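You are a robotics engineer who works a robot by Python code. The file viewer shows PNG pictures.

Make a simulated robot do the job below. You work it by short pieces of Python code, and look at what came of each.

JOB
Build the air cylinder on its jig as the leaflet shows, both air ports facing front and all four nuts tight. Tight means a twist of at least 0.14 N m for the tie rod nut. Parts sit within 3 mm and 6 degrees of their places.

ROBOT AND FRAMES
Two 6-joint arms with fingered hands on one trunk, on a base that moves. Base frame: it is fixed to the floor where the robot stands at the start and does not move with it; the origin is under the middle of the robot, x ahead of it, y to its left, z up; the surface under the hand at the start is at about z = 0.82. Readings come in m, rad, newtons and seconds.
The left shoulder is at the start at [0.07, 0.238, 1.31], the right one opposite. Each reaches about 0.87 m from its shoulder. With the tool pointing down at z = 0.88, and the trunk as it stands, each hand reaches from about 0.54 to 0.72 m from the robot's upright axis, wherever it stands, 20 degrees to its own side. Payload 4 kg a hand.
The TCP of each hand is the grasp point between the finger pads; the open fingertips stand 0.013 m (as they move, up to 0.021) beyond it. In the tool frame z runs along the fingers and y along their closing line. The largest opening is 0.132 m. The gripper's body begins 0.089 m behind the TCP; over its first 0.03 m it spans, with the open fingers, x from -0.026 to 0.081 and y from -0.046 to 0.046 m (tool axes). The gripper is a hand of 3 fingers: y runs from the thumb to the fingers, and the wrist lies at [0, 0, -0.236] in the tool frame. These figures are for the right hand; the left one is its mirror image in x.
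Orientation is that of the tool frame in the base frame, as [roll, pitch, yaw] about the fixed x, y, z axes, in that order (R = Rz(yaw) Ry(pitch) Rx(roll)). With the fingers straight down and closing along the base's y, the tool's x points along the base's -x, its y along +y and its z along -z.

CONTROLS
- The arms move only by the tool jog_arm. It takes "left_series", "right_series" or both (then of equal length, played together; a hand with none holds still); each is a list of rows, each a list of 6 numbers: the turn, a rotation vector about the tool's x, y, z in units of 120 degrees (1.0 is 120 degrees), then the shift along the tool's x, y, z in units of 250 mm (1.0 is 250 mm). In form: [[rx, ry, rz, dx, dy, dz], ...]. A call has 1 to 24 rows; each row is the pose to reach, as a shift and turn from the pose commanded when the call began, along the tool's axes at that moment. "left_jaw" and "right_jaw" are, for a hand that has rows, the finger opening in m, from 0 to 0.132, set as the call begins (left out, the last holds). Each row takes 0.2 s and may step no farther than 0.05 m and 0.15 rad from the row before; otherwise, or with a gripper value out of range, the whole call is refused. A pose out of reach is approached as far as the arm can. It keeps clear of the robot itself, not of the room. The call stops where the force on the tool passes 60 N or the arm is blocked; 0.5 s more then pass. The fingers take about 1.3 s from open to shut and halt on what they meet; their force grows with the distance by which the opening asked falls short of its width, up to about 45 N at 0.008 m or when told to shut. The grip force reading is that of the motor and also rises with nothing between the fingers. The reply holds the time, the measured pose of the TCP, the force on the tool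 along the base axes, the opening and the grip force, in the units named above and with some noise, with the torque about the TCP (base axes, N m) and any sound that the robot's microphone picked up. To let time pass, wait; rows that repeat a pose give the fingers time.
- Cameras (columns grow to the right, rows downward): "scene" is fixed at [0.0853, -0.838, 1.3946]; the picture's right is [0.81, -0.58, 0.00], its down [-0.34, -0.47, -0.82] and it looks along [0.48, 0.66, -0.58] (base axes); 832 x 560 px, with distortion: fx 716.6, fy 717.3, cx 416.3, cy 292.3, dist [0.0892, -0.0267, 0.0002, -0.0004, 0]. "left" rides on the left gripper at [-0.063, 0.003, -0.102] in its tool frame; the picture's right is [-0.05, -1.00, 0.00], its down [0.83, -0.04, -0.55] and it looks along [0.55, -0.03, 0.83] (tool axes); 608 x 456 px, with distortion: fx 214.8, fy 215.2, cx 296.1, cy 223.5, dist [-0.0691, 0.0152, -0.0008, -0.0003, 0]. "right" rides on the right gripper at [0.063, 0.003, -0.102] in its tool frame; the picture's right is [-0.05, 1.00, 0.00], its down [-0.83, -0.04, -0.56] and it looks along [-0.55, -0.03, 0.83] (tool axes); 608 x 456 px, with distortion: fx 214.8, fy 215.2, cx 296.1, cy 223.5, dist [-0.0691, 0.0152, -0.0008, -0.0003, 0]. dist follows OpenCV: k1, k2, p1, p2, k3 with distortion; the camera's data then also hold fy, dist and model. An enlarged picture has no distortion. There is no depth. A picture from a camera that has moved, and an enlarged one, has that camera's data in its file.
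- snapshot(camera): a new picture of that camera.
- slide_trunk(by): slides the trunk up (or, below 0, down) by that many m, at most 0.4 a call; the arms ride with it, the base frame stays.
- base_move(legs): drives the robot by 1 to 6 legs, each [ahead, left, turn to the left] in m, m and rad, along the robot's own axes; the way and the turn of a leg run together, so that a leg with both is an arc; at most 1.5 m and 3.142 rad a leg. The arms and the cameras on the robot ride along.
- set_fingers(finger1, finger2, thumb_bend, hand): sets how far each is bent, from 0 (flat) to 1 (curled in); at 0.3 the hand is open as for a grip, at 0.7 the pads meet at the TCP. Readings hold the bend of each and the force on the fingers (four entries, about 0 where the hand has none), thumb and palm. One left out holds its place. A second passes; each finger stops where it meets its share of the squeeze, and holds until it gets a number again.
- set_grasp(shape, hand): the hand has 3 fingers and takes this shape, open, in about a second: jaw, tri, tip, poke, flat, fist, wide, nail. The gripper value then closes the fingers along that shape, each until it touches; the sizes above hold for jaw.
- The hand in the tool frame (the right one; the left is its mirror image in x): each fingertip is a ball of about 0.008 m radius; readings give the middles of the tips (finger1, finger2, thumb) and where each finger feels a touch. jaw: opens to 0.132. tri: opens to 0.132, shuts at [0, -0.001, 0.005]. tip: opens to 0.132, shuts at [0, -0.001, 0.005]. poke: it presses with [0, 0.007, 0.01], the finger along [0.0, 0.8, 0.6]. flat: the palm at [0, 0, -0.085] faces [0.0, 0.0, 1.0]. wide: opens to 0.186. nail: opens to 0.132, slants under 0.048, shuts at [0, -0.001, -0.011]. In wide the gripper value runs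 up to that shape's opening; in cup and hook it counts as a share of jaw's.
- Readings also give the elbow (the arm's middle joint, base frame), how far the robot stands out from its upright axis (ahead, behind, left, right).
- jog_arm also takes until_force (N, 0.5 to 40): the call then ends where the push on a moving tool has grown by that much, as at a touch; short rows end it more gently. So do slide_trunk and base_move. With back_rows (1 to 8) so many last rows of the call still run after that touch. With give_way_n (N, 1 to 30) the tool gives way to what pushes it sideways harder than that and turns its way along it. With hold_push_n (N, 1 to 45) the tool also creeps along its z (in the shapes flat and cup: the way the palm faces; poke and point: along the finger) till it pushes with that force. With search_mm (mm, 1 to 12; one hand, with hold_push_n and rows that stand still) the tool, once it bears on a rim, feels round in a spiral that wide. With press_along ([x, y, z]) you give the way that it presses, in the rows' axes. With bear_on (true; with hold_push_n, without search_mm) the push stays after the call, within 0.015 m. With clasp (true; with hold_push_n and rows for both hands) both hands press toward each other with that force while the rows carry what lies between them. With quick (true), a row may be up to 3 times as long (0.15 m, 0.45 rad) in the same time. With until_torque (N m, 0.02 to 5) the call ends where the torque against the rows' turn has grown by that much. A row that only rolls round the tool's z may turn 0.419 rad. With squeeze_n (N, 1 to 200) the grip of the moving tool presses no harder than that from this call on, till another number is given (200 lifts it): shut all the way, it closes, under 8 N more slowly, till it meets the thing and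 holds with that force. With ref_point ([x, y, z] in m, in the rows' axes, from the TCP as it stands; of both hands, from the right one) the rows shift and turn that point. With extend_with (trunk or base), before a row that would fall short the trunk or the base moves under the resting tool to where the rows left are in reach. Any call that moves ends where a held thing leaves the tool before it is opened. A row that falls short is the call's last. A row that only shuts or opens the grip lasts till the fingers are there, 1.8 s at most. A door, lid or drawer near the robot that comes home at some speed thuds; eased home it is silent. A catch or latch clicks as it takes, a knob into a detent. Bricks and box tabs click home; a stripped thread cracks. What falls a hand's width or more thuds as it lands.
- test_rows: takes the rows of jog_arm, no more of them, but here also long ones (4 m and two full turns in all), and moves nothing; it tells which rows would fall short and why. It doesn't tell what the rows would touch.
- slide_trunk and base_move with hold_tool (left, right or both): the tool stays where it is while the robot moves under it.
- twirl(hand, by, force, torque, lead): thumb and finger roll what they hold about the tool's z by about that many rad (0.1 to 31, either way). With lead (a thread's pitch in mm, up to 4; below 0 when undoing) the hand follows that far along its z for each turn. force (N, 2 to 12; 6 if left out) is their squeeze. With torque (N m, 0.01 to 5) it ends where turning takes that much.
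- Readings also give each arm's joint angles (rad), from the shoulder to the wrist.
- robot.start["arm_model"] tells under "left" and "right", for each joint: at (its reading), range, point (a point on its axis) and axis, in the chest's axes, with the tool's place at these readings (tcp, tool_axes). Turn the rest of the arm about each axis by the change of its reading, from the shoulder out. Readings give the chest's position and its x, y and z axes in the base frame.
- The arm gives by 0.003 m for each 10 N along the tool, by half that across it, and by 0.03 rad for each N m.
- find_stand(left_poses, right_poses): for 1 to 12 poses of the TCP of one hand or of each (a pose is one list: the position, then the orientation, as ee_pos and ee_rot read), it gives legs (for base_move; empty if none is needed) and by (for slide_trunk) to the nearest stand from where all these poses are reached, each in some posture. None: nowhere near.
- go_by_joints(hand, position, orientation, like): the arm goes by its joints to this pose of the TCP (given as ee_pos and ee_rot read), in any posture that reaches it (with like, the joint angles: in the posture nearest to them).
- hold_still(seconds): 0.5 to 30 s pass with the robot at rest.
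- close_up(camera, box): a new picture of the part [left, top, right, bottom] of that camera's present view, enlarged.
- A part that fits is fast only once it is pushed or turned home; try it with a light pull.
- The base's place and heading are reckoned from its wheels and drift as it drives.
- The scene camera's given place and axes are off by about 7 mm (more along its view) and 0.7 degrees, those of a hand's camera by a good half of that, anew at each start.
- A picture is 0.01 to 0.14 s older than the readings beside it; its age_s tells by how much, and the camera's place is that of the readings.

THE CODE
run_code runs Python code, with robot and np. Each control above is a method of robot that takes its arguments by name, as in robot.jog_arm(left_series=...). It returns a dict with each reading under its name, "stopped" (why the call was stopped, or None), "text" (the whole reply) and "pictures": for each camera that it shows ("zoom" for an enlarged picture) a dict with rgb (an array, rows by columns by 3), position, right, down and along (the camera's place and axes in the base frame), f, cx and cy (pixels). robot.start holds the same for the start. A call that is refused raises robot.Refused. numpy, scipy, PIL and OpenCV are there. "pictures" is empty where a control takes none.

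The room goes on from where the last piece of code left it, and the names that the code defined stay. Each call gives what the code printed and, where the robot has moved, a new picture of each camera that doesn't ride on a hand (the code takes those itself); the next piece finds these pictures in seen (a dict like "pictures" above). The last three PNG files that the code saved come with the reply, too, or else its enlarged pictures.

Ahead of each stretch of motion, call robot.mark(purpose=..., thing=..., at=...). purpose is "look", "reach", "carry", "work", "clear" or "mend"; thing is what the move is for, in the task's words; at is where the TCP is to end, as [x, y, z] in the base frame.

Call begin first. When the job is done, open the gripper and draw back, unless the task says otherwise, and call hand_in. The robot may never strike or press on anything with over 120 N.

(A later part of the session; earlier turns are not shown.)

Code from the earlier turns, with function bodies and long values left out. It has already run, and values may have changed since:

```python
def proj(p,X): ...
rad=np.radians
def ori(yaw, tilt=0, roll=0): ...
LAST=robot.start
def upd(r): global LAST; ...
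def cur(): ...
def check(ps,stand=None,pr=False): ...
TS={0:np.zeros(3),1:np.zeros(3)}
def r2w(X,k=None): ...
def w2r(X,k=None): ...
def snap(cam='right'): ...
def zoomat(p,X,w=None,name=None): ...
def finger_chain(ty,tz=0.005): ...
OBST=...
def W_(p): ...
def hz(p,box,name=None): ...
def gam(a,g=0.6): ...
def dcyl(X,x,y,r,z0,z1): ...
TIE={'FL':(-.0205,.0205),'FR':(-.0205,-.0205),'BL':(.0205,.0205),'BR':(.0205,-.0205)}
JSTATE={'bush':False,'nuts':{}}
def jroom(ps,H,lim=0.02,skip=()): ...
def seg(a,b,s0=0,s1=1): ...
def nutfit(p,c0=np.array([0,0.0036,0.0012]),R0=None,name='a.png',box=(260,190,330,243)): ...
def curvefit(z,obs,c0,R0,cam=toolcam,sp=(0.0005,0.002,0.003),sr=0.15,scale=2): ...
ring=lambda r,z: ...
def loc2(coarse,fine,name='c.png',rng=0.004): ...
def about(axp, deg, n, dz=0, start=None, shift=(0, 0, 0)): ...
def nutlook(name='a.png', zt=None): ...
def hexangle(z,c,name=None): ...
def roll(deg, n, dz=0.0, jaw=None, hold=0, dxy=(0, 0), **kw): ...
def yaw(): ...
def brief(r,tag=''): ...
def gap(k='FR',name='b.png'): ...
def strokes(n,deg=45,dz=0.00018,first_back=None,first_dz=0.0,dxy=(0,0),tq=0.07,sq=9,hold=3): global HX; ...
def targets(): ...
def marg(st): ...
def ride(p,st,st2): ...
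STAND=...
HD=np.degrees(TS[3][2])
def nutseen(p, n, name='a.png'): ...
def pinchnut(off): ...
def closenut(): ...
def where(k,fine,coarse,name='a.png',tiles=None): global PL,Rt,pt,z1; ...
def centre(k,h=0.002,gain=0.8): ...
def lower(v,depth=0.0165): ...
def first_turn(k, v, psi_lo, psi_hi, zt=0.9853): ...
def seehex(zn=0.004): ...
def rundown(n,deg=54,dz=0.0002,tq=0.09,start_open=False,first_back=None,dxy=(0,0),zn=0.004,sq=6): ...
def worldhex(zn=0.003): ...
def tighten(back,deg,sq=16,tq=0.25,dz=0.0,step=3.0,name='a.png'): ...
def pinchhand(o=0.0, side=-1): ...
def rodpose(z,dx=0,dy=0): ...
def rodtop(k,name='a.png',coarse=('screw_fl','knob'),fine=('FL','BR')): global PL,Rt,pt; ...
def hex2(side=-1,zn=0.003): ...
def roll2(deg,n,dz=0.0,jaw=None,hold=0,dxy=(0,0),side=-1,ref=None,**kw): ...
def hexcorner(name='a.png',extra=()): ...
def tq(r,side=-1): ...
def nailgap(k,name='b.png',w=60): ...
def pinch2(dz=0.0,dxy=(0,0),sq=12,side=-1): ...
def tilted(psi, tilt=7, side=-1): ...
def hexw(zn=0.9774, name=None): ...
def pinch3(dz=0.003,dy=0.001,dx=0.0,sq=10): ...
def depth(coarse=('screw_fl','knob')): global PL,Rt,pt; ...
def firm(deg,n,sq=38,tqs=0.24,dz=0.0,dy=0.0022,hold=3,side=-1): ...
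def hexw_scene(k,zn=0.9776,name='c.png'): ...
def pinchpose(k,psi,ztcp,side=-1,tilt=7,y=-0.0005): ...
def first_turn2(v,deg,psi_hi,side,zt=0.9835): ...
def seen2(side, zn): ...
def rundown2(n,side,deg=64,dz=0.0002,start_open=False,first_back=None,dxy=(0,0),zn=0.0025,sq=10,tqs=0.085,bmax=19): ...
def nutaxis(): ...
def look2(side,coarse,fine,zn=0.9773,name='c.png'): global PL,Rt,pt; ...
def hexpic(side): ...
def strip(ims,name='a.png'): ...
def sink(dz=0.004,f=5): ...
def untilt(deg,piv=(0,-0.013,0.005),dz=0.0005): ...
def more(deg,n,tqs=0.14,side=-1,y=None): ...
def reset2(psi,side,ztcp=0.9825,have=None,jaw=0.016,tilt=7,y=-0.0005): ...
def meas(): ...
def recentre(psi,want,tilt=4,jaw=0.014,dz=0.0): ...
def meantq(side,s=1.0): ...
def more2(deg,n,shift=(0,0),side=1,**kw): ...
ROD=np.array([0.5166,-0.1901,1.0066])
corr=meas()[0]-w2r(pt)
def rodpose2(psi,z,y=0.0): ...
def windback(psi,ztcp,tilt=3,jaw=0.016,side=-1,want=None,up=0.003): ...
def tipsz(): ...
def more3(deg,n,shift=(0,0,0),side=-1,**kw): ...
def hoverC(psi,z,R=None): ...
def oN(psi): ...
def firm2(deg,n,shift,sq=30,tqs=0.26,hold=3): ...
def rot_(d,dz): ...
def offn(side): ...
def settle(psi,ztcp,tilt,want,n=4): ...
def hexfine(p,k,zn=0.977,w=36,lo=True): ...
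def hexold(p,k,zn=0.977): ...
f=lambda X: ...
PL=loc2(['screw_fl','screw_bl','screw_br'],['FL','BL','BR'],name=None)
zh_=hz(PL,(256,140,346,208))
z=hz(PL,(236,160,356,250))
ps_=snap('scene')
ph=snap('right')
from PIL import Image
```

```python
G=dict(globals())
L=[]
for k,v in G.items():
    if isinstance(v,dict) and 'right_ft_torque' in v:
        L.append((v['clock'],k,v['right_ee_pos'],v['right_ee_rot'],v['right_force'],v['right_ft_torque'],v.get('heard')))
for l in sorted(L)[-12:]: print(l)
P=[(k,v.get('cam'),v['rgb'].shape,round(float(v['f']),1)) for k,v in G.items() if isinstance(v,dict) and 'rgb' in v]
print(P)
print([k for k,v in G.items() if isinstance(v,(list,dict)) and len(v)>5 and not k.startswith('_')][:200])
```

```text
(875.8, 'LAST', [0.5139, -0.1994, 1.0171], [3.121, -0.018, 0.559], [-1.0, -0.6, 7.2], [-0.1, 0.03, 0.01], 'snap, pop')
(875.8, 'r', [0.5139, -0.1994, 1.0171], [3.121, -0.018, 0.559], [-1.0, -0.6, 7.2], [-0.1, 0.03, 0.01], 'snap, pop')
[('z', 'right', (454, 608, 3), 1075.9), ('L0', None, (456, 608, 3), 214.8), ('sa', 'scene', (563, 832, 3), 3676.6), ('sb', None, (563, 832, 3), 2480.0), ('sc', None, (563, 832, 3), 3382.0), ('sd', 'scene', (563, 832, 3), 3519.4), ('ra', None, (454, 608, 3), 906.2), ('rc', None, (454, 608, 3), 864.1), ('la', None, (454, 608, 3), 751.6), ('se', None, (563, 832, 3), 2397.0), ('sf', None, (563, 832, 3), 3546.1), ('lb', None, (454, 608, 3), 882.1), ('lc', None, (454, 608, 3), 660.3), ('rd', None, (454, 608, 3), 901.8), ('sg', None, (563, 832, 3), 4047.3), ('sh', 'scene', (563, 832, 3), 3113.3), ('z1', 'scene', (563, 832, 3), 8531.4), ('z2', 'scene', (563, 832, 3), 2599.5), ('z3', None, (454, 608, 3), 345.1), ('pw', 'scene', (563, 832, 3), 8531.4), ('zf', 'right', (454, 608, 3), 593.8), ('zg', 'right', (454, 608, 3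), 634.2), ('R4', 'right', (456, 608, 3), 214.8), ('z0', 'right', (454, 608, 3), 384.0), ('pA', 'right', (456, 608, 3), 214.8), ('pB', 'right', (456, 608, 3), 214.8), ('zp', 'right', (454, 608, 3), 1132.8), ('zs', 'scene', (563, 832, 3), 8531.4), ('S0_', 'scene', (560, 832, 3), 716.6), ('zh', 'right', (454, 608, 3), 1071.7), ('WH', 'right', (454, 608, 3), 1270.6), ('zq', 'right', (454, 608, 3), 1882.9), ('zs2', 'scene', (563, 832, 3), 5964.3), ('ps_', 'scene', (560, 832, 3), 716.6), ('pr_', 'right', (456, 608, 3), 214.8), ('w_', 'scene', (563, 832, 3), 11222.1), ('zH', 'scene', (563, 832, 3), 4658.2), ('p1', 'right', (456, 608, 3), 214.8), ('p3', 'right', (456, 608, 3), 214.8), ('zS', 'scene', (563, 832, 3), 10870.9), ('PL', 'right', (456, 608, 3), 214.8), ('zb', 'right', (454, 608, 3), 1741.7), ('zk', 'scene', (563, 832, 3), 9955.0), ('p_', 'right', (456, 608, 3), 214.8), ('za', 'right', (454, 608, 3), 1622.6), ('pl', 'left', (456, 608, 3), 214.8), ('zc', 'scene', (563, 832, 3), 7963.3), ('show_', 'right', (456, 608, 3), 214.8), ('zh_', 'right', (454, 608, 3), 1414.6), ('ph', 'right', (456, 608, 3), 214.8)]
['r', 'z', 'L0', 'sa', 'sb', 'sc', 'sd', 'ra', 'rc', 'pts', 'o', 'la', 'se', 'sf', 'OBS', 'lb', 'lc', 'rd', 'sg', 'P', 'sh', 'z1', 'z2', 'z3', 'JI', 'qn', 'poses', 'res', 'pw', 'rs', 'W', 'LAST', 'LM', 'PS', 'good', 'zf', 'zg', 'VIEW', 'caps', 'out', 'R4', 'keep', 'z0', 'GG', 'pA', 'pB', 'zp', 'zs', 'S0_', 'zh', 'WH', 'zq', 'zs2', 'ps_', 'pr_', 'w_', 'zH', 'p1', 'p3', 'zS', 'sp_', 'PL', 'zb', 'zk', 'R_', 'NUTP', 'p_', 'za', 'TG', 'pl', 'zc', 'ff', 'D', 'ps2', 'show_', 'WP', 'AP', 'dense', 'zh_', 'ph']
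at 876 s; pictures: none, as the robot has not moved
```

```python
zn=zoomat(ps_,np.array([ROD[0],ROD[1],0.968]),w=30,name='k1.png')
ims=[]
for k in ['pw','zs','w_','zS','zk','zc']:
    ims.append(np.array(Image.fromarray(G[k]['rgb']).resize((554,375))))
Image.fromarray(np.vstack([np.hstack(ims[:3]),np.hstack(ims[3:])])).save('k2.png')
import glob,os
print(sorted([(round(os.path.getmtime(f)),f) for f in glob.glob('*.png')])[-60:])
```

```text
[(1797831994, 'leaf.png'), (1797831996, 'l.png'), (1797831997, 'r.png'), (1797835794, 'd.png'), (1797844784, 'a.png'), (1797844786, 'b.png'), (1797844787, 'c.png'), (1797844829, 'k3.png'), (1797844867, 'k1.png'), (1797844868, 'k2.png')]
at 876 s; pictures: k1.png, k2.png
```

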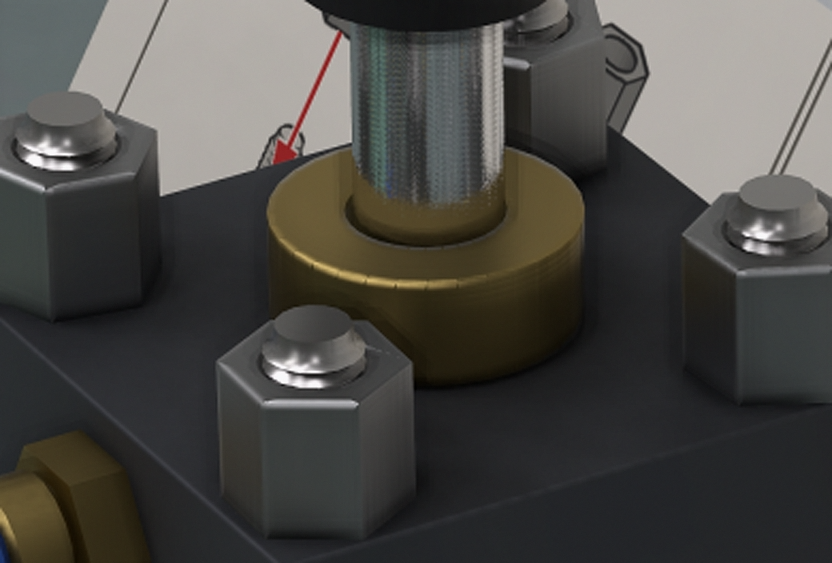

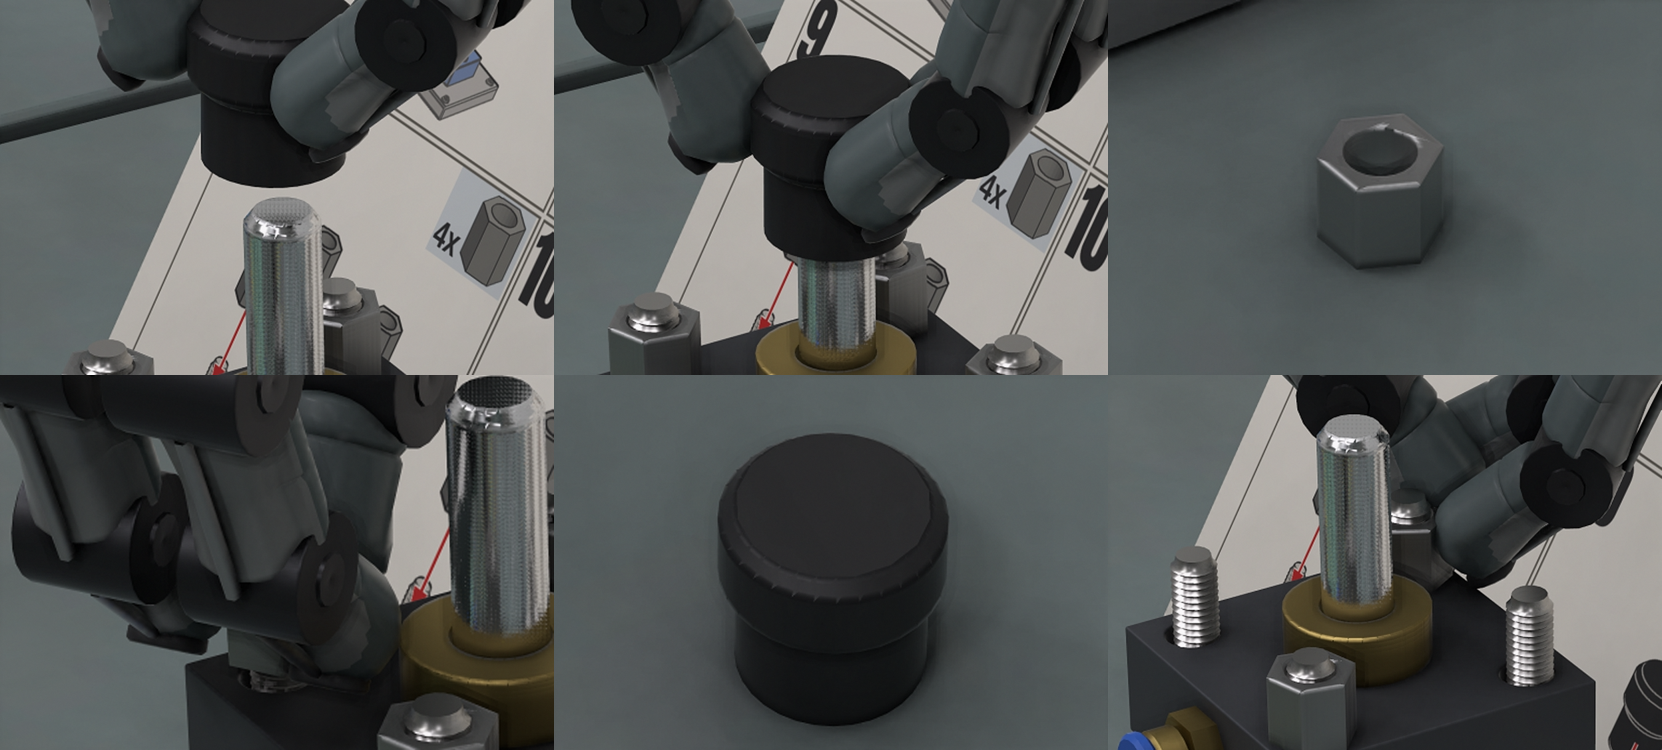

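```python
p,R=cur()
robot.mark(purpose='work',thing='knob',at=[float(v) for v in p+[-0.001,-0.001,-0.001]])
d=R.T@np.array([-0.0012,-0.0010,0])/0.25
rows=[[0,0,0,d[0]*s,d[1]*s,0] for s in (0.6,1,1,1,1,1,1,1)]
r=upd(robot.jog_arm(right_series=rows,hold_push_n=21))
print(r['text'][r['text'].find('right_ee_pos'):])
ps_=snap('scene')
z1=zoomat(ps_,np.array([ROD[0],ROD[1],0.985]),w=70,name='k1.png')
zn2=zoomat(ps_,np.array([ROD[0],ROD[1],0.968]),w=30,name='k2.png')
```

```text
right_ee_pos: [0.5128, -0.1997, 1.0153]
right_ee_rot: [3.119, -0.023, 0.561]
right_force: [-1.3, -1.7, 21.8]
right_mean force: [-0.66, -1.56, 20.01]
right_ft_torque: [-0.09, -0.04, -0.01]
right_opening: 0.0208
right_grasp_force: 28.2
right_shape: tip
right_bend: [0.65, 0.66, 0.64]
right_finger forces: [18.1, 18.4, 0.0, 0.1, 30.8, 0.0]
right_fingertips: [[0.0112, 0.0174, 0.0033], [-0.0124, 0.0141, 0.0037], [0.0, -0.0147, 0.002]]
right_touch: [[0.0092, 0.0129, 0.0042], [-0.0075, 0.0104, 0.004], [0.0008, -0.01, 0.0022]]
right_joint angles: [-0.34, 1.185, 0.0, 1.595, -1.997, 1.241, -0.7]
right_elbow: [0.4358, -0.4882, 1.3668]
right joints allow a turn about the tool's z of: [3.665, -2.269]
trunk travel left (down, up): [-0.934, 0.006]
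robot x, y, heading: [-0.1026, -0.4484, 1.394]
stands out: [0.743, 0.271, 0.323, 0.631]
chest position: [-0.1026, -0.4488, 1.4871]
chest axes: [[0.1734, 0.9848, -0.0006], [-0.9848, 0.1734, -0.0015], [-0.0013, 0.0009, 1.0]]
at 878 s; pictures: scene, k1.png, k2.png
```

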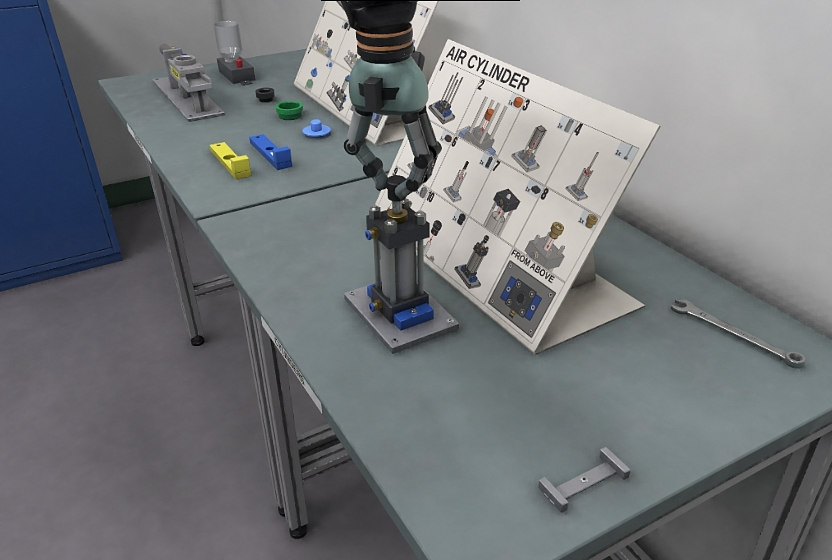

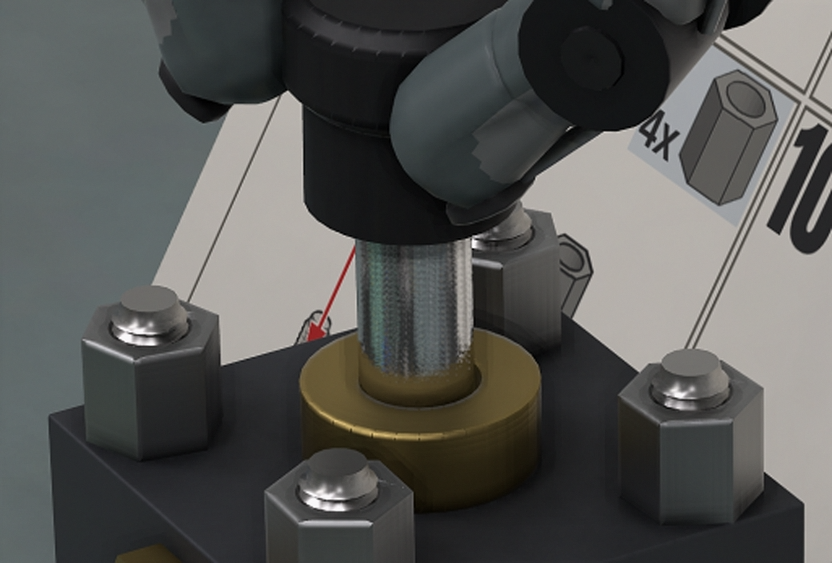

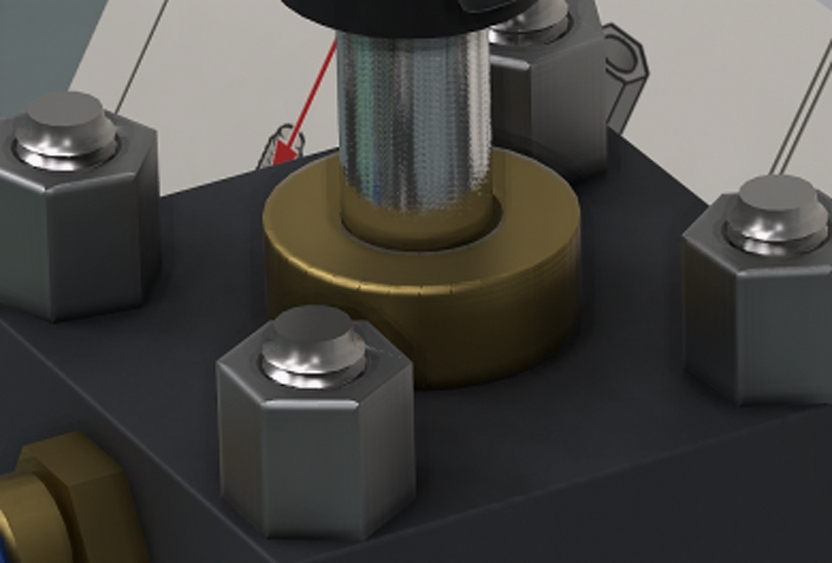

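```python
s=robot.snapshot(camera='right'); print({k:s[k] for k in s if k in('clock','right_force','right_ee_pos','right_ft_torque')})
F0=s.get('right_force',LAST['right_force'])[2]
dd=np.array([0.76,0.65,0])
p,R=cur()
up=(F0+3)*0.00034
print('rise',up)
robot.mark(purpose='work',thing='knob',at=[float(v) for v in p+dd*0.001+[0,0,0.002]])
rows=[]
for s_ in (0.3,0.55,0.75,0.9,1,1,1,1):
    d=R.T@((dd*0.002+[0,0,up])*s_)/0.25; rows.append([0,0,0,*map(float,d)])
r=upd(robot.jog_arm(right_series=rows,until_force=min(40,F0+7)))
print(r['text'][r['text'].find('right_ee_pos'):])
ps_=snap('scene')
z1=zoomat(ps_,np.array([ROD[0],ROD[1],0.985]),w=70,name='k1.png')
```

```text
{}
rise 0.008432
right_ee_pos: [0.5147, -0.1994, 1.0149]
right_ee_rot: [3.123, -0.016, 0.556]
right_force: [-1.8, -0.8, 3.3]
right_mean force: [-2.44, -1.08, 3.9]
right_ft_torque: [-0.01, 0.03, -0.01]
right_opening: 0.0205
right_grasp_force: 28.2
right_shape: tip
right_bend: [0.65, 0.66, 0.64]
right_finger forces: [16.2, 17.5, 0.1, 0.1, 29.1, 0.0]
right_fingertips: [[0.0112, 0.0174, 0.0033], [-0.0124, 0.0141, 0.0037], [0.0, -0.0147, 0.002]]
right_touch: [[0.0093, 0.0132, 0.0039], [-0.0083, 0.0114, 0.0043], [0.0006, -0.0101, 0.0025]]
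right_joint angles: [-0.356, 1.206, 0.0, 1.6, -1.97, 1.229, -0.693]
right_elbow: [0.4375, -0.487, 1.3695]
right joints allow a turn about the tool's z of: [3.665, -2.269]
trunk travel left (down, up): [-0.934, 0.006]
robot x, y, heading: [-0.1026, -0.4484, 1.394]
stands out: [0.744, 0.271, 0.321, 0.634]
chest position: [-0.1006, -0.4466, 1.4879]
chest axes: [[0.1734, 0.9848, -0.002], [-0.9848, 0.1734, 0.0003], [0.0006, 0.0019, 1.0]]
at 879 s; pictures: scene, k1.png
```

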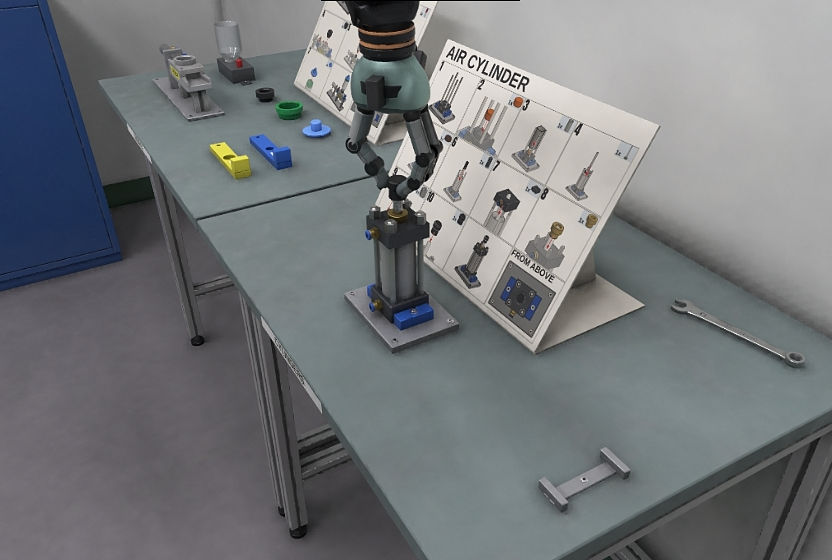

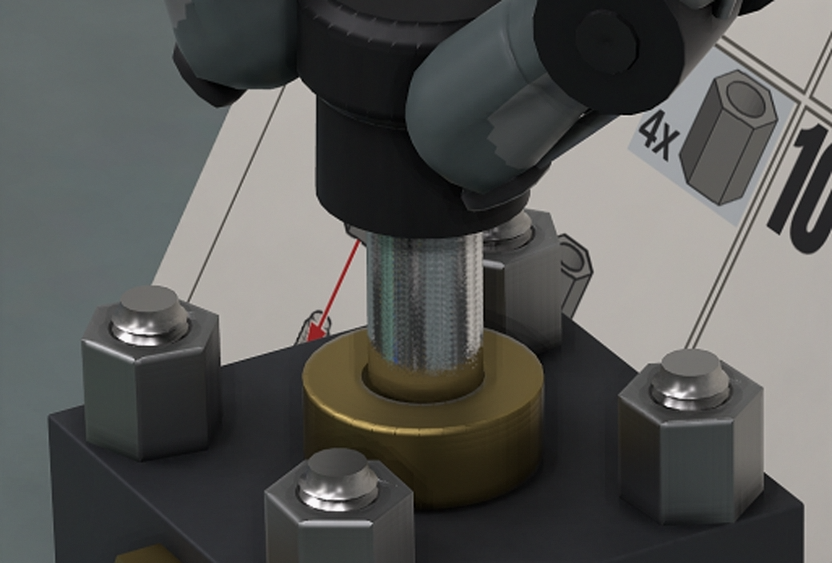

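```python
p,R=cur()
rows=[]
for s_ in (0.4,0.75,1,1,1,1):
    d=R.T@((np.array([0,0,0.0042]))*s_)/0.25; rows.append([0,0,0,*map(float,d)])
r=upd(robot.jog_arm(right_series=rows,until_force=11))
print(r['text'][r['text'].find('right_ee_pos'):])
ps_=snap('scene')
z1b=zoomat(ps_,np.array([ROD[0],ROD[1],0.985]),w=70,name='k1.png')
```

```text
right_ee_pos: [0.5141, -0.2004, 1.0183]
right_ee_rot: [3.123, -0.014, 0.555]
right_force: [-2.0, -1.3, -4.0]
right_mean force: [-2.59, -0.81, -3.44]
right_ft_torque: [-0.03, 0.08, -0.01]
right_opening: 0.02
right_grasp_force: 27.3
right_shape: tip
right_bend: [0.65, 0.66, 0.64]
right_finger forces: [14.7, 16.4, 0.1, 0.0, 26.7, 0.0]
right_fingertips: [[0.0112, 0.0174, 0.0033], [-0.0124, 0.0141, 0.0037], [-0.0002, -0.0159, 0.0023]]
right_touch: [[0.0087, 0.0127, 0.0035], [-0.0085, 0.0113, 0.0039], [0.0009, -0.0098, 0.0031]]
right_joint angles: [-0.367, 1.222, 0.0, 1.607, -1.958, 1.22, -0.684]
right_elbow: [0.4378, -0.4865, 1.3752]
right joints allow a turn about the tool's z of: [3.665, -2.269]
trunk travel left (down, up): [-0.934, 0.006]
robot x, y, heading: [-0.1026, -0.4484, 1.394]
stands out: [0.744, 0.271, 0.321, 0.635]
chest position: [-0.0997, -0.4473, 1.4872]
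chest axes: [[0.1734, 0.9848, -0.0025], [-0.9848, 0.1734, 0.0011], [0.0015, 0.0023, 1.0]]
at 881 s; pictures: scene, k1.png
```

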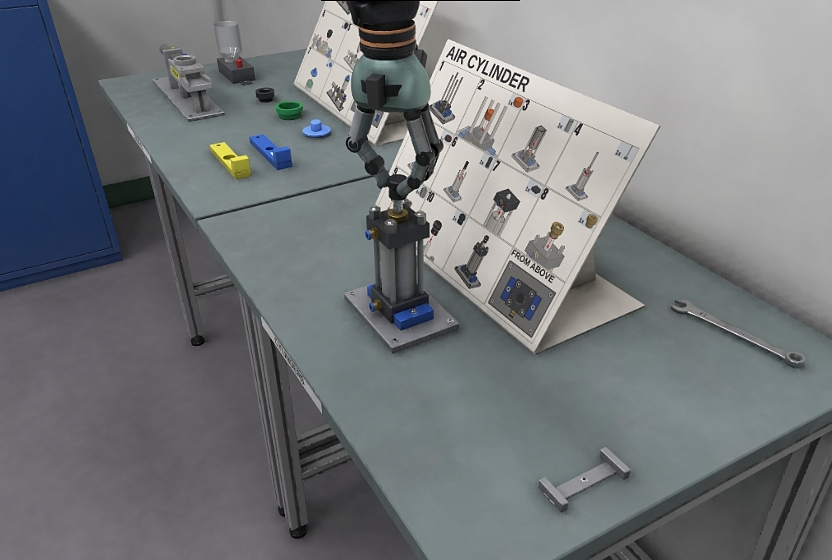

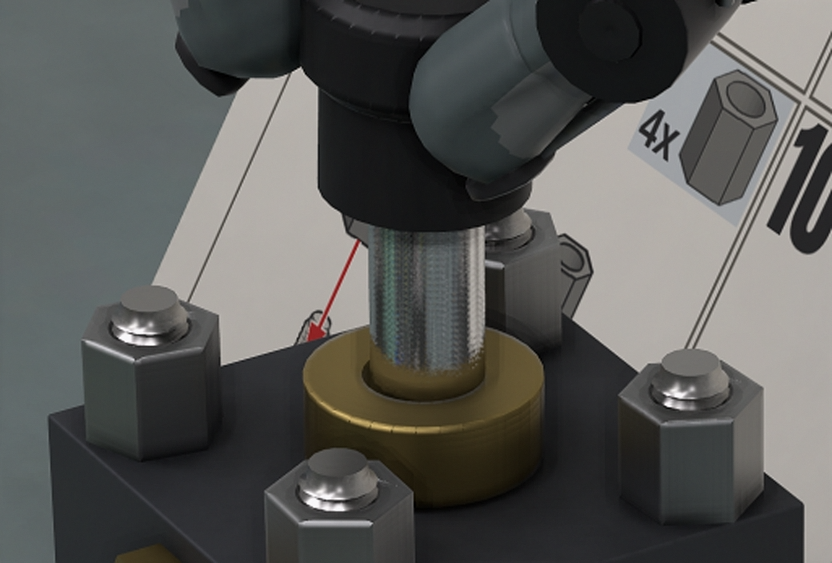

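```python
import cv2
from scipy.ndimage import gaussian_filter
def hp(z):
    g=z['rgb'].astype(float).mean(2); return g-gaussian_filter(g,(3,0))
A=hp(z1); B=hp(z1b)
T=A[255:345,385:465].astype(np.float32)
M=cv2.matchTemplate(B[235:365,378:472].astype(np.float32),T,cv2.TM_CCOEFF_NORMED)
for dy in range(-14,6): print(dy, np.round(M[20+dy].max(),2), M[20+dy].argmax()-7)
im=np.hstack([z1['rgb'][200:430,330:530],z1b['rgb'][200:430,330:530]])
Image.fromarray(im).resize((1600,920),Image.LANCZOS).save('k1.png')
```

```text
-14 0.16 -1
-13 0.29 0
-12 0.28 2
-11 0.08 -5
-10 -0.03 -6
-9 -0.02 -7
-8 0.07 -1
-7 0.29 0
-6 0.35 2
-5 0.19 2
-4 -0.01 -5
-3 -0.03 -7
-2 -0.0 -7
-1 0.21 0
0 0.37 0
1 0.27 2
2 0.04 -5
3 -0.04 -7
4 -0.02 -7
5 0.09 -1
at 881 s; pictures: k1.png
```

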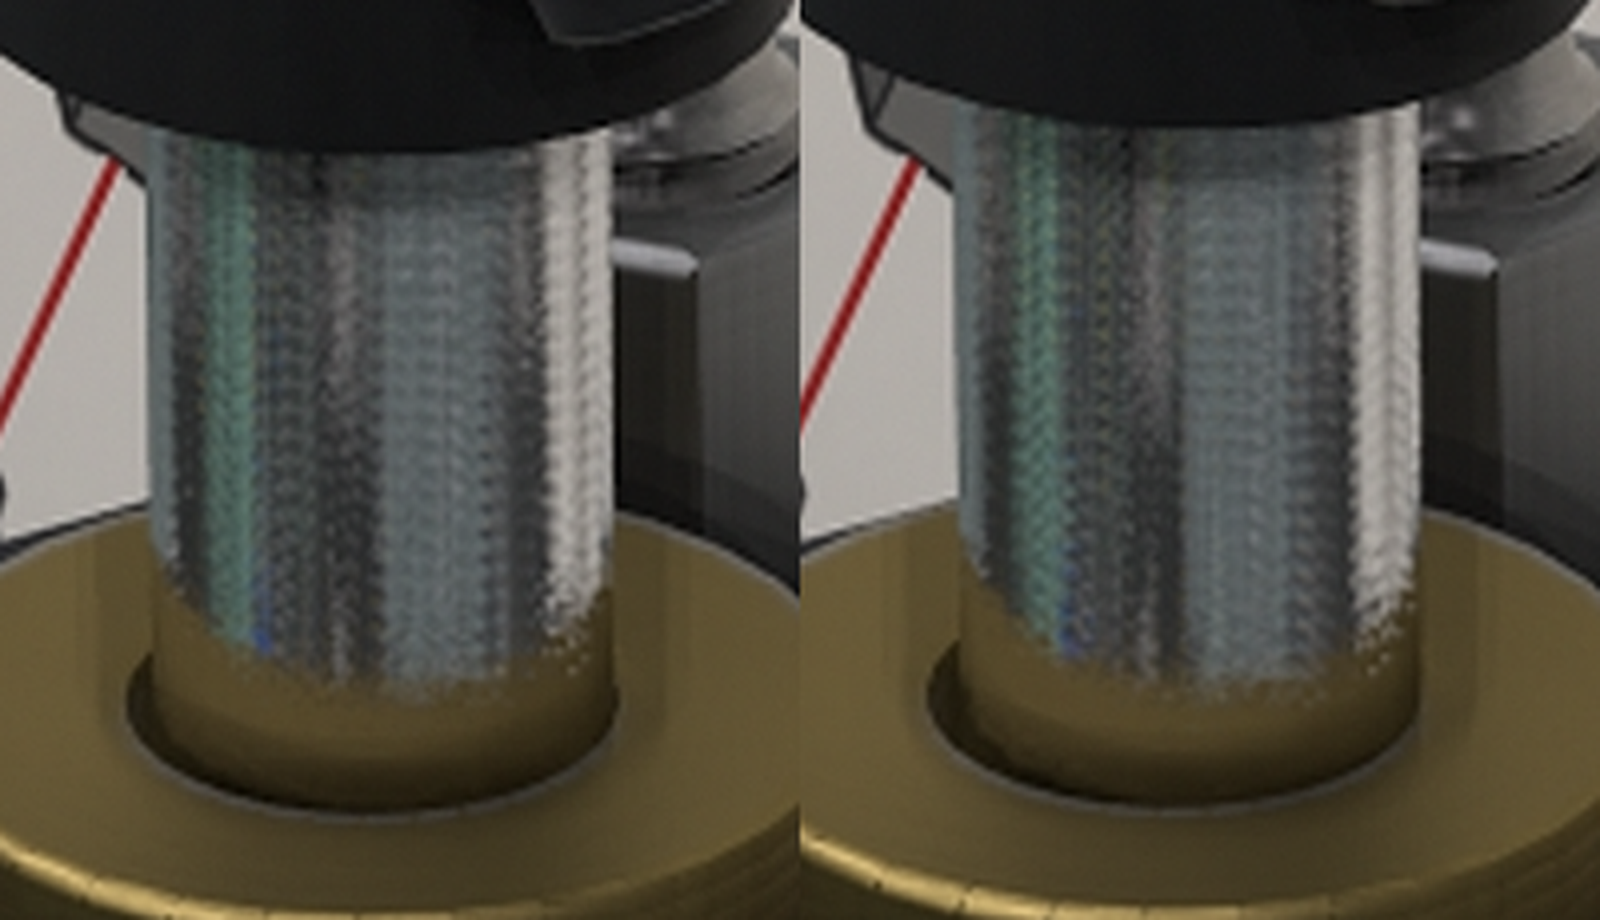

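```python
OLDG=G
for k_ in ['P','L','A','B','T','M','hp','dd','up','G','im','ims']:
    if k_ in OLDG: globals()[k_]=OLDG[k_]; print('restored',k_,type(OLDG[k_]))
print({k:np.round(v,4) for k,v in P.items()})
print(HD,corr,STAND,TS[STAND],OBST.keys())
```

```text
restored P <class 'dict'>
restored A <class 'PIL.Image.Image'>
restored B <class 'PIL.Image.Image'>
restored T <class 'numpy.ndarray'>
restored M <class 'PIL.Image.Image'>
restored up <class 'numpy.ndarray'>
restored im <class 'PIL.Image.Image'>
restored ims <class 'list'>
{'bluebig': array([0.6144, 0.396 , 0.8314]), 'bluec1': array([0.5928, 0.3226, 0.8195]), 'bluec2': array([0.6215, 0.3187, 0.8199]), 'bluehole': array([0.6206, 0.4608, 0.8312]), 'bumper': array([ 0.7442, -0.4813,  0.832 ]), 'bush': array([ 0.4192, -0.238 ,  0.8399]), 'cradle': array([ 0.5035, -0.5359,  0.8239]), 'disc': array([0.7397, 0.434 , 0.8458]), 'head': array([ 0.6227, -0.4824,  0.8441]), 'knob': array([ 0.4089, -0.4292,  0.8443]), 'nutA': array([ 0.4102, -0.0826,  0.8319]), 'nutB': array([ 0.5664, -0.034 ,  0.8319]), 'nutC': array([ 0.6831, -0.4073,  0.8318]), 'ring': array([ 0.5327, -0.4041,  0.8294]), 'ringsp': array([ 0.8421, -0.552 ,  0.8303]), 'rodtop': array([ 0.4357, -0.36  ,  0.9546]), 'screw_blue': array([ 0.5127, -0.2284,  0.8505]), 'screw_br': array([ 0.5517, -0.2548,  0.8337]), 'screw_fl': array([ 0.4817, -0.1253,  0.8337]), 'screw_fr': array([ 0.4699, -0.2472,  0.8337]), 'spring': array([ 0.3996, -0.511 ,  0.8625]), 'spig': array([ 0.5165, -0.1905,  0.8651]), 'nutD': array([ 0.4781, -0.3012,  0.8319]), 'barrel': array([ 0.8642, -0.3352,  0.9052]), 'FL': array([ 0.4981, -0.168 ,  0.9799]), 'FR': array([ 0.4942, -0.2087,  0.9798]), 'BL': array([ 0.539 , -0.1718,  0.9799]), 'BR': array([ 0.5351, -0.2126,  0.9799]), 'screw_bl':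 array([ 0.5635, -0.1329,  0.8337])}
0.4560767532820496 [-0.0005  0.0006  0.0014] 3 [0.0023 0.011  0.008 ] dict_keys([])
at 881 s; pictures: none, as the robot has not moved
```

```python
print(finger_chain(0.011,0.004)); print(finger_chain(0.022,0.004)); print(JSTATE,TIE)
def tipsH(tt,t1,t2,tz=0.0035):
    S=[]
    for x,sg,ty in ((0.0115,1,t1),(-0.0122,1,t2),(0,-1,tt)):
        c=[np.array([x,sg*p[0],p[1]]) for p in finger_chain(ty,tz)]
        for a,b,r in [(c[1],c[2],0.0088),(c[2],c[3],0.0082)]:
            for s in np.linspace(0,1,12): S.append(np.r_[a+(b-a)*s,r])
    return np.array(S)
for psi in range(170,275,5):
    g,Rg=rodpose2(psi,0.9855,0.003); g=w2r(ROD)-Rg@np.array([0,0.003,0]); g[2]=0.9855
    o=jroom([(g,Rg)],tipsH(0.011,0.011,0.0105),skip=('rod','flange','cap','port'))
    print(psi,{k:v[0] for k,v in o.items() if v[0]<0.006},check([(g,Rg)]))
```

```text
(array([ 0.034, -0.089]), array([ 0.0409, -0.0425]), array([ 0.0244, -0.0128]), array([0.011, 0.004]))
(array([ 0.034, -0.089]), array([ 0.0487, -0.0444]), array([ 0.0345, -0.0135]), array([0.022, 0.004]))
{'bush': True, 'nuts': {'FR': 0.977, 'BL': 0.977, 'FL': 0.977, 'BR': 0.977}} {'FL': (-0.0205, 0.0205), 'FR': (-0.0205, -0.0205), 'BL': (0.0205, 0.0205), 'BR': (0.0205, -0.0205)}
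170 {'FR': 0.0029, 'BR': 0.0025, 'nFR': 0.0018, 'nBL': 0.0055, 'nBR': 0.001} [0.72]
175 {'FR': 0.0027, 'BR': 0.0026, 'nFR': 0.0014, 'nBR': 0.0012} [0.72]
180 {'FR': 0.0025, 'BR': 0.0027, 'nFR': 0.001, 'nFL': 0.0056, 'nBR': 0.0017} [0.72]
185 {'FR': 0.0026, 'BR': 0.0031, 'nFR': 0.0008, 'nFL': 0.0046, 'nBR': 0.0021} [0.72]
190 {'FL': 0.0056, 'FR': 0.0028, 'BR': 0.0036, 'nFR': 0.0008, 'nFL': 0.0037, 'nBR': 0.0028} [0.72]
195 {'FL': 0.0045, 'FR': 0.0031, 'BR': 0.0043, 'nFR': 0.0009, 'nFL': 0.0028, 'nBR': 0.0035} [0.72]
200 {'FL': 0.0035, 'FR': 0.0035, 'BR': 0.0051, 'nFR': 0.0013, 'nFL': 0.0021, 'nBR': 0.0043} [0.72]
205 {'FL': 0.0027, 'FR': 0.0041, 'nFR': 0.0018, 'nFL': 0.0016, 'nBR': 0.0052} [0.72]
210 {'FL': 0.0021, 'FR': 0.0048, 'nFR': 0.0024, 'nFL': 0.0011} [0.72]
215 {'FL': 0.0017, 'FR': 0.0057, 'nFR': 0.0032, 'nBL': 0.0052, 'nFL': 0.0009} [0.72]
220 {'FL': 0.0015, 'nFR': 0.0041, 'nBL': 0.0042, 'nFL': 0.0008} [0.72]
225 {'FL': 0.0017, 'BL': 0.0058, 'nFR': 0.0051, 'nBL': 0.0033, 'nFL': 0.0009} [0.72]
230 {'FL': 0.002, 'BL': 0.0049, 'nBL': 0.0025, 'nFL': 0.0011} [0.72]
235 {'FL': 0.0027, 'BL': 0.0041, 'nBL': 0.0018, 'nFL': 0.0015, 'nBR': 0.0053} [0.72]
240 {'FL': 0.0035, 'BL': 0.0035, 'BR': 0.0052, 'nBL': 0.0013, 'nFL': 0.0021, 'nBR': 0.0044} [0.72]
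245 {'FL': 0.0045, 'BL': 0.003, 'BR': 0.0043, 'nBL': 0.0009, 'nFL': 0.0028, 'nBR': 0.0036} [0.72]
250 {'FL': 0.0056, 'BL': 0.0027, 'BR': 0.0036, 'nBL': 0.0006, 'nFL': 0.0036, 'nBR': 0.0028} [0.73]
255 {'BL': 0.0024, 'BR': 0.0031, 'nBL': 0.0006, 'nFL': 0.0045, 'nBR': 0.0021} [0.73]
260 {'BL': 0.0022, 'BR': 0.0027, 'nBL': 0.0007, 'nFL': 0.0055, 'nBR': 0.0016} [0.73]
265 {'BL': 0.0023, 'BR': 0.0024, 'nBL': 0.0009, 'nBR': 0.0011} [0.73]
270 {'BL': 0.0025, 'BR': 0.0023, 'nFR': 0.0058, 'nBL': 0.0014, 'nBR': 0.0008} [0.73]
at 881 s; pictures: none, as the robot has not moved
```

```python
p,R=cur()
robot.mark(purpose='work',thing='knob',at=[float(v) for v in p+[-0.0015,-0.001,-0.002]])
om=np.array([-0.65,0.76,0])*rad(0.8)
sh=np.array([-0.0031,-0.0040,0])
spec=[(0.7,0,0),(1,0,-0.0008),(1,0,-0.0025),(1,0,-0.0045),(0.5,0.3,-0.006),(0,0.7,-0.006),(0,1,-0.006),(0,1,-0.006),(0,1,-0.006),(0,1,-0.006)]
rows=[list(map(float,np.r_[R.T@om*a_/rad(120),R.T@(sh*b_+[0,0,c_])/0.25])) for a_,b_,c_ in spec]
r=upd(robot.jog_arm(right_series=rows))
print(r['text'][r['text'].find('right_ee_pos'):])
ps_=snap('scene')
z1c=zoomat(ps_,np.array([ROD[0],ROD[1],0.985]),w=70,name='k1.png')
```

```text
right_ee_pos: [0.5126, -0.2012, 1.016]
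right_ee_rot: [3.121, -0.018, 0.556]
right_force: [-0.4, 1.1, 6.6]
right_mean force: [-0.66, 0.47, 7.76]
right_ft_torque: [-0.02, -0.02, -0.02]
right_opening: 0.02
right_grasp_force: 28.1
right_shape: tip
right_bend: [0.65, 0.66, 0.64]
right_finger forces: [16.0, 15.9, 0.0, 0.0, 27.7, 0.0]
right_fingertips: [[0.0114, 0.0185, 0.0043], [-0.0124, 0.0141, 0.0037], [0.0002, -0.0156, 0.0023]]
right_touch: [[0.0091, 0.0129, 0.0037], [-0.0085, 0.011, 0.0035], [0.0008, -0.0098, 0.003]]
right_joint angles: [-0.372, 1.218, 0.0, 1.607, -1.963, 1.216, -0.684]
right_elbow: [0.441, -0.4869, 1.3751]
right joints allow a turn about the tool's z of: [3.665, -2.269]
trunk travel left (down, up): [-0.934, 0.006]
robot x, y, heading: [-0.1026, -0.4484, 1.394]
stands out: [0.744, 0.271, 0.321, 0.633]
chest position: [-0.101, -0.4476, 1.4883]
chest axes: [[0.1734, 0.9849, -0.002], [-0.9849, 0.1734, 0.0001], [0.0005, 0.002, 1.0]]
at 883 s; pictures: scene, k1.png
```

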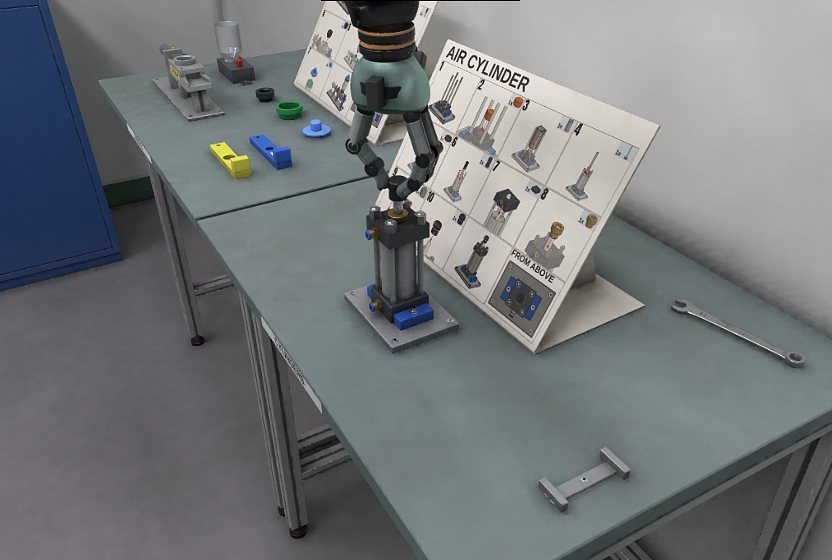

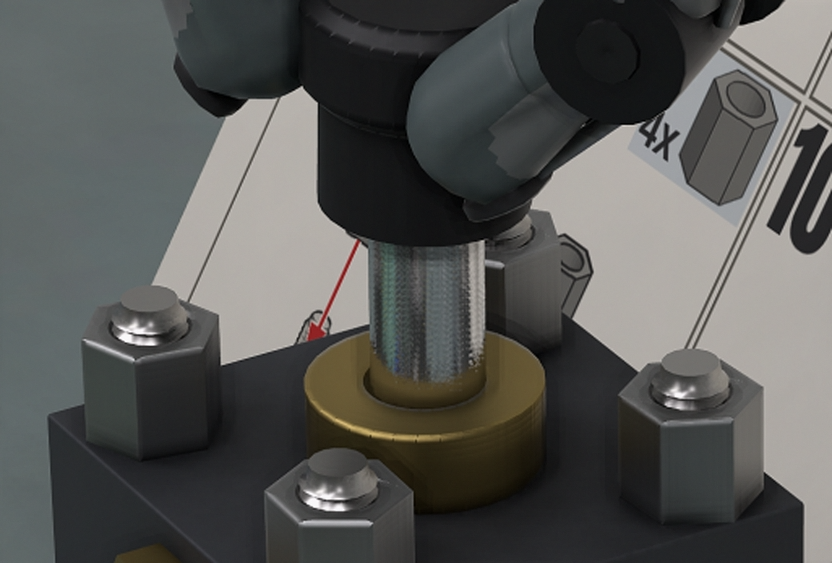

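```python
pm,Rm=meas(); pwz=W_(z1c)
from PIL import ImageDraw
I_=Image.fromarray(z1c['rgb']).convert('RGB'); D_=ImageDraw.Draw(I_)
for t_ in LAST['right_fingertips']:
    X_=r2w(pm+Rm@np.array(t_)); u,v=proj(pwz,X_)[0]; rr=0.008*z1c['f']/np.linalg.norm(X_-pwz['position']); D_.ellipse([u-rr,v-rr,u+rr,v+rr],outline=(255,0,0)); print(np.round(X_,4))
for zz,rad_ in ((0.9945,0.0107),(0.974,0.0125),(1.008,0.013)):
    a_=np.linspace(0,2*np.pi,60); uv=proj(pwz,np.c_[ROD[0]+rad_*np.cos(a_),ROD[1]+rad_*np.sin(a_),np.full(60,zz)]); D_.line([tuple(q) for q in uv],fill=(0,255,0))
I_.save('k1.png')
for psi in (200,204,208,212):
  for op,z_ in ((0.024,0.9945),(0.024,0.9925),(0.022,0.9925),(0.022,0.991),(0.012,0.990),(0.005,0.9875)):
    Rg=ori(psi); g=w2r(ROD)-Rg@np.array([0,0.0028,0]); g[2]=z_; ty=op/2+0.0082
    H_=tipsH(ty,ty,ty); o=jroom([(g,Rg)],H_,skip=('rod','cap','port'))
    X_=r2w(H_[:,:3]@Rg.T+g)-[ROD[0],ROD[1],0]; dk=min((dcyl(X_,0,0,.0107,.9945,1.01)-H_[:,3]).min(),(dcyl(X_,0,0,.013,1.008,1.019)-H_[:,3]).min())
    print(psi,op,z_,{k:v[0] for k,v in o.items() if v[0]<0.004},'knob %.4f'%dk)
```

```text
[ 0.5338 -0.2001  1.0123]
[ 0.5113 -0.2091  1.0124]
[ 0.5061 -0.1773  1.0134]
200 0.024 0.9945 {} knob 0.0025
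200 0.024 0.9925 {'FL': 0.003, 'BR': 0.0028} knob 0.0034
200 0.022 0.9925 {'FL': 0.0033, 'BR': 0.0034} knob 0.0026
200 0.022 0.991 {'FL': 0.0021, 'BR': 0.0023, 'nFL': 0.0029, 'nBR': 0.003} knob 0.0035
200 0.012 0.99 {'FL': 0.0039, 'flange': 0.0039, 'nFL': 0.0034} knob 0.0006
200 0.005 0.9875 {'flange': 0.0009, 'nFR': 0.0025, 'nFL': 0.0035} knob -0.0003
204 0.024 0.9945 {} knob 0.0025
204 0.024 0.9925 {'FL': 0.0022, 'BR': 0.0035, 'nFL': 0.0039} knob 0.0034
204 0.022 0.9925 {'FL': 0.0025} knob 0.0026
204 0.022 0.991 {'FL': 0.0013, 'BR': 0.0031, 'nFL': 0.0025, 'nBR': 0.0034} knob 0.0035
204 0.012 0.99 {'FL': 0.0032, 'flange': 0.0039, 'nFL': 0.003} knob 0.0006
204 0.005 0.9875 {'flange': 0.0009, 'nFR': 0.0029, 'nFL': 0.0031} knob -0.0003
208 0.024 0.9945 {'FL': 0.0035} knob 0.0025
208 0.024 0.9925 {'FL': 0.0016, 'nFL': 0.0038} knob 0.0034
208 0.022 0.9925 {'FL': 0.0019, 'nFL': 0.0039} knob 0.0026
208 0.022 0.991 {'FL': 0.0006, 'nFL': 0.0024, 'nBR': 0.0039} knob 0.0035
208 0.012 0.99 {'FL': 0.0027, 'flange': 0.0039, 'nFL': 0.0027} knob 0.0006
208 0.005 0.9875 {'FL': 0.0038, 'flange': 0.0009, 'nFR': 0.0033, 'nFL': 0.0028} knob -0.0003
212 0.024 0.9945 {'FL': 0.0032} knob 0.0025
212 0.024 0.9925 {'FL': 0.0013, 'nFL': 0.0038} knob 0.0034
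212 0.022 0.9925 {'FL': 0.0015, 'nFL': 0.0038} knob 0.0026
212 0.022 0.991 {'FL': 0.0002, 'nFL': 0.0023} knob 0.0035
212 0.012 0.99 {'FL': 0.0024, 'flange': 0.0039, 'nFL': 0.0025} knob 0.0006
212 0.005 0.9875 {'FL': 0.0034, 'flange': 0.0009, 'nFR': 0.0039, 'nFL': 0.0026} knob -0.0003
at 883 s; pictures: k1.png
```

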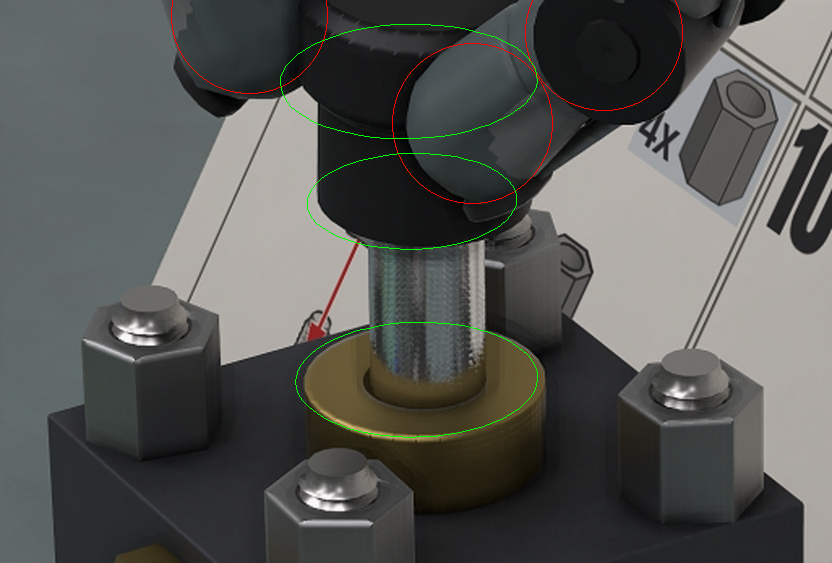

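```python
zt=zoomat(ps_,np.array([ROD[0]-0.002,ROD[1],1.008]),w=60)
pwz=W_(zt); I_=Image.fromarray(zt['rgb']).convert('RGB').resize((1664,1126),Image.LANCZOS); 
I_=Image.fromarray((255*(np.array(I_)/255.)**0.6).astype(np.uint8)); D_=ImageDraw.Draw(I_)
offw=np.array([0.81,-0.58,0])*0.0012
def nailplate(tip,sg,a0=0.0055,n0=0.009,hw=0.0045,ln=0.012):
    c=finger_chain(abs(tip[1]),tip[2]); u=(c[3]-c[2])/np.linalg.norm(c[3]-c[2]); n=np.array([u[1],-u[0]])
    out=[]
    for a,x in ((a0,-hw),(a0,hw),(a0-ln,hw),(a0-ln,-hw),(a0,-hw)):
        q=c[3]+u*a+n*n0; out.append([tip[0]+x,sg*q[0],q[1]])
    return np.array(out)
for t_,sg in zip(LAST['right_fingertips'],(1,1,-1)):
    X_=r2w(pm+Rm@np.array(t_))+offw; u,v=proj(pwz,X_)[0]*2; rr=2*0.008*zt['f']/np.linalg.norm(X_-pwz['position']); D_.ellipse([u-rr,v-rr,u+rr,v+rr],outline=(255,0,0))
    uv=proj(pwz,r2w(nailplate(t_,sg)@Rm.T+pm)+offw)*2; D_.line([tuple(q) for q in uv],fill=(255,255,0))
I_.save('k1.png')
```

```text
at 884 s; pictures: k1.png
```

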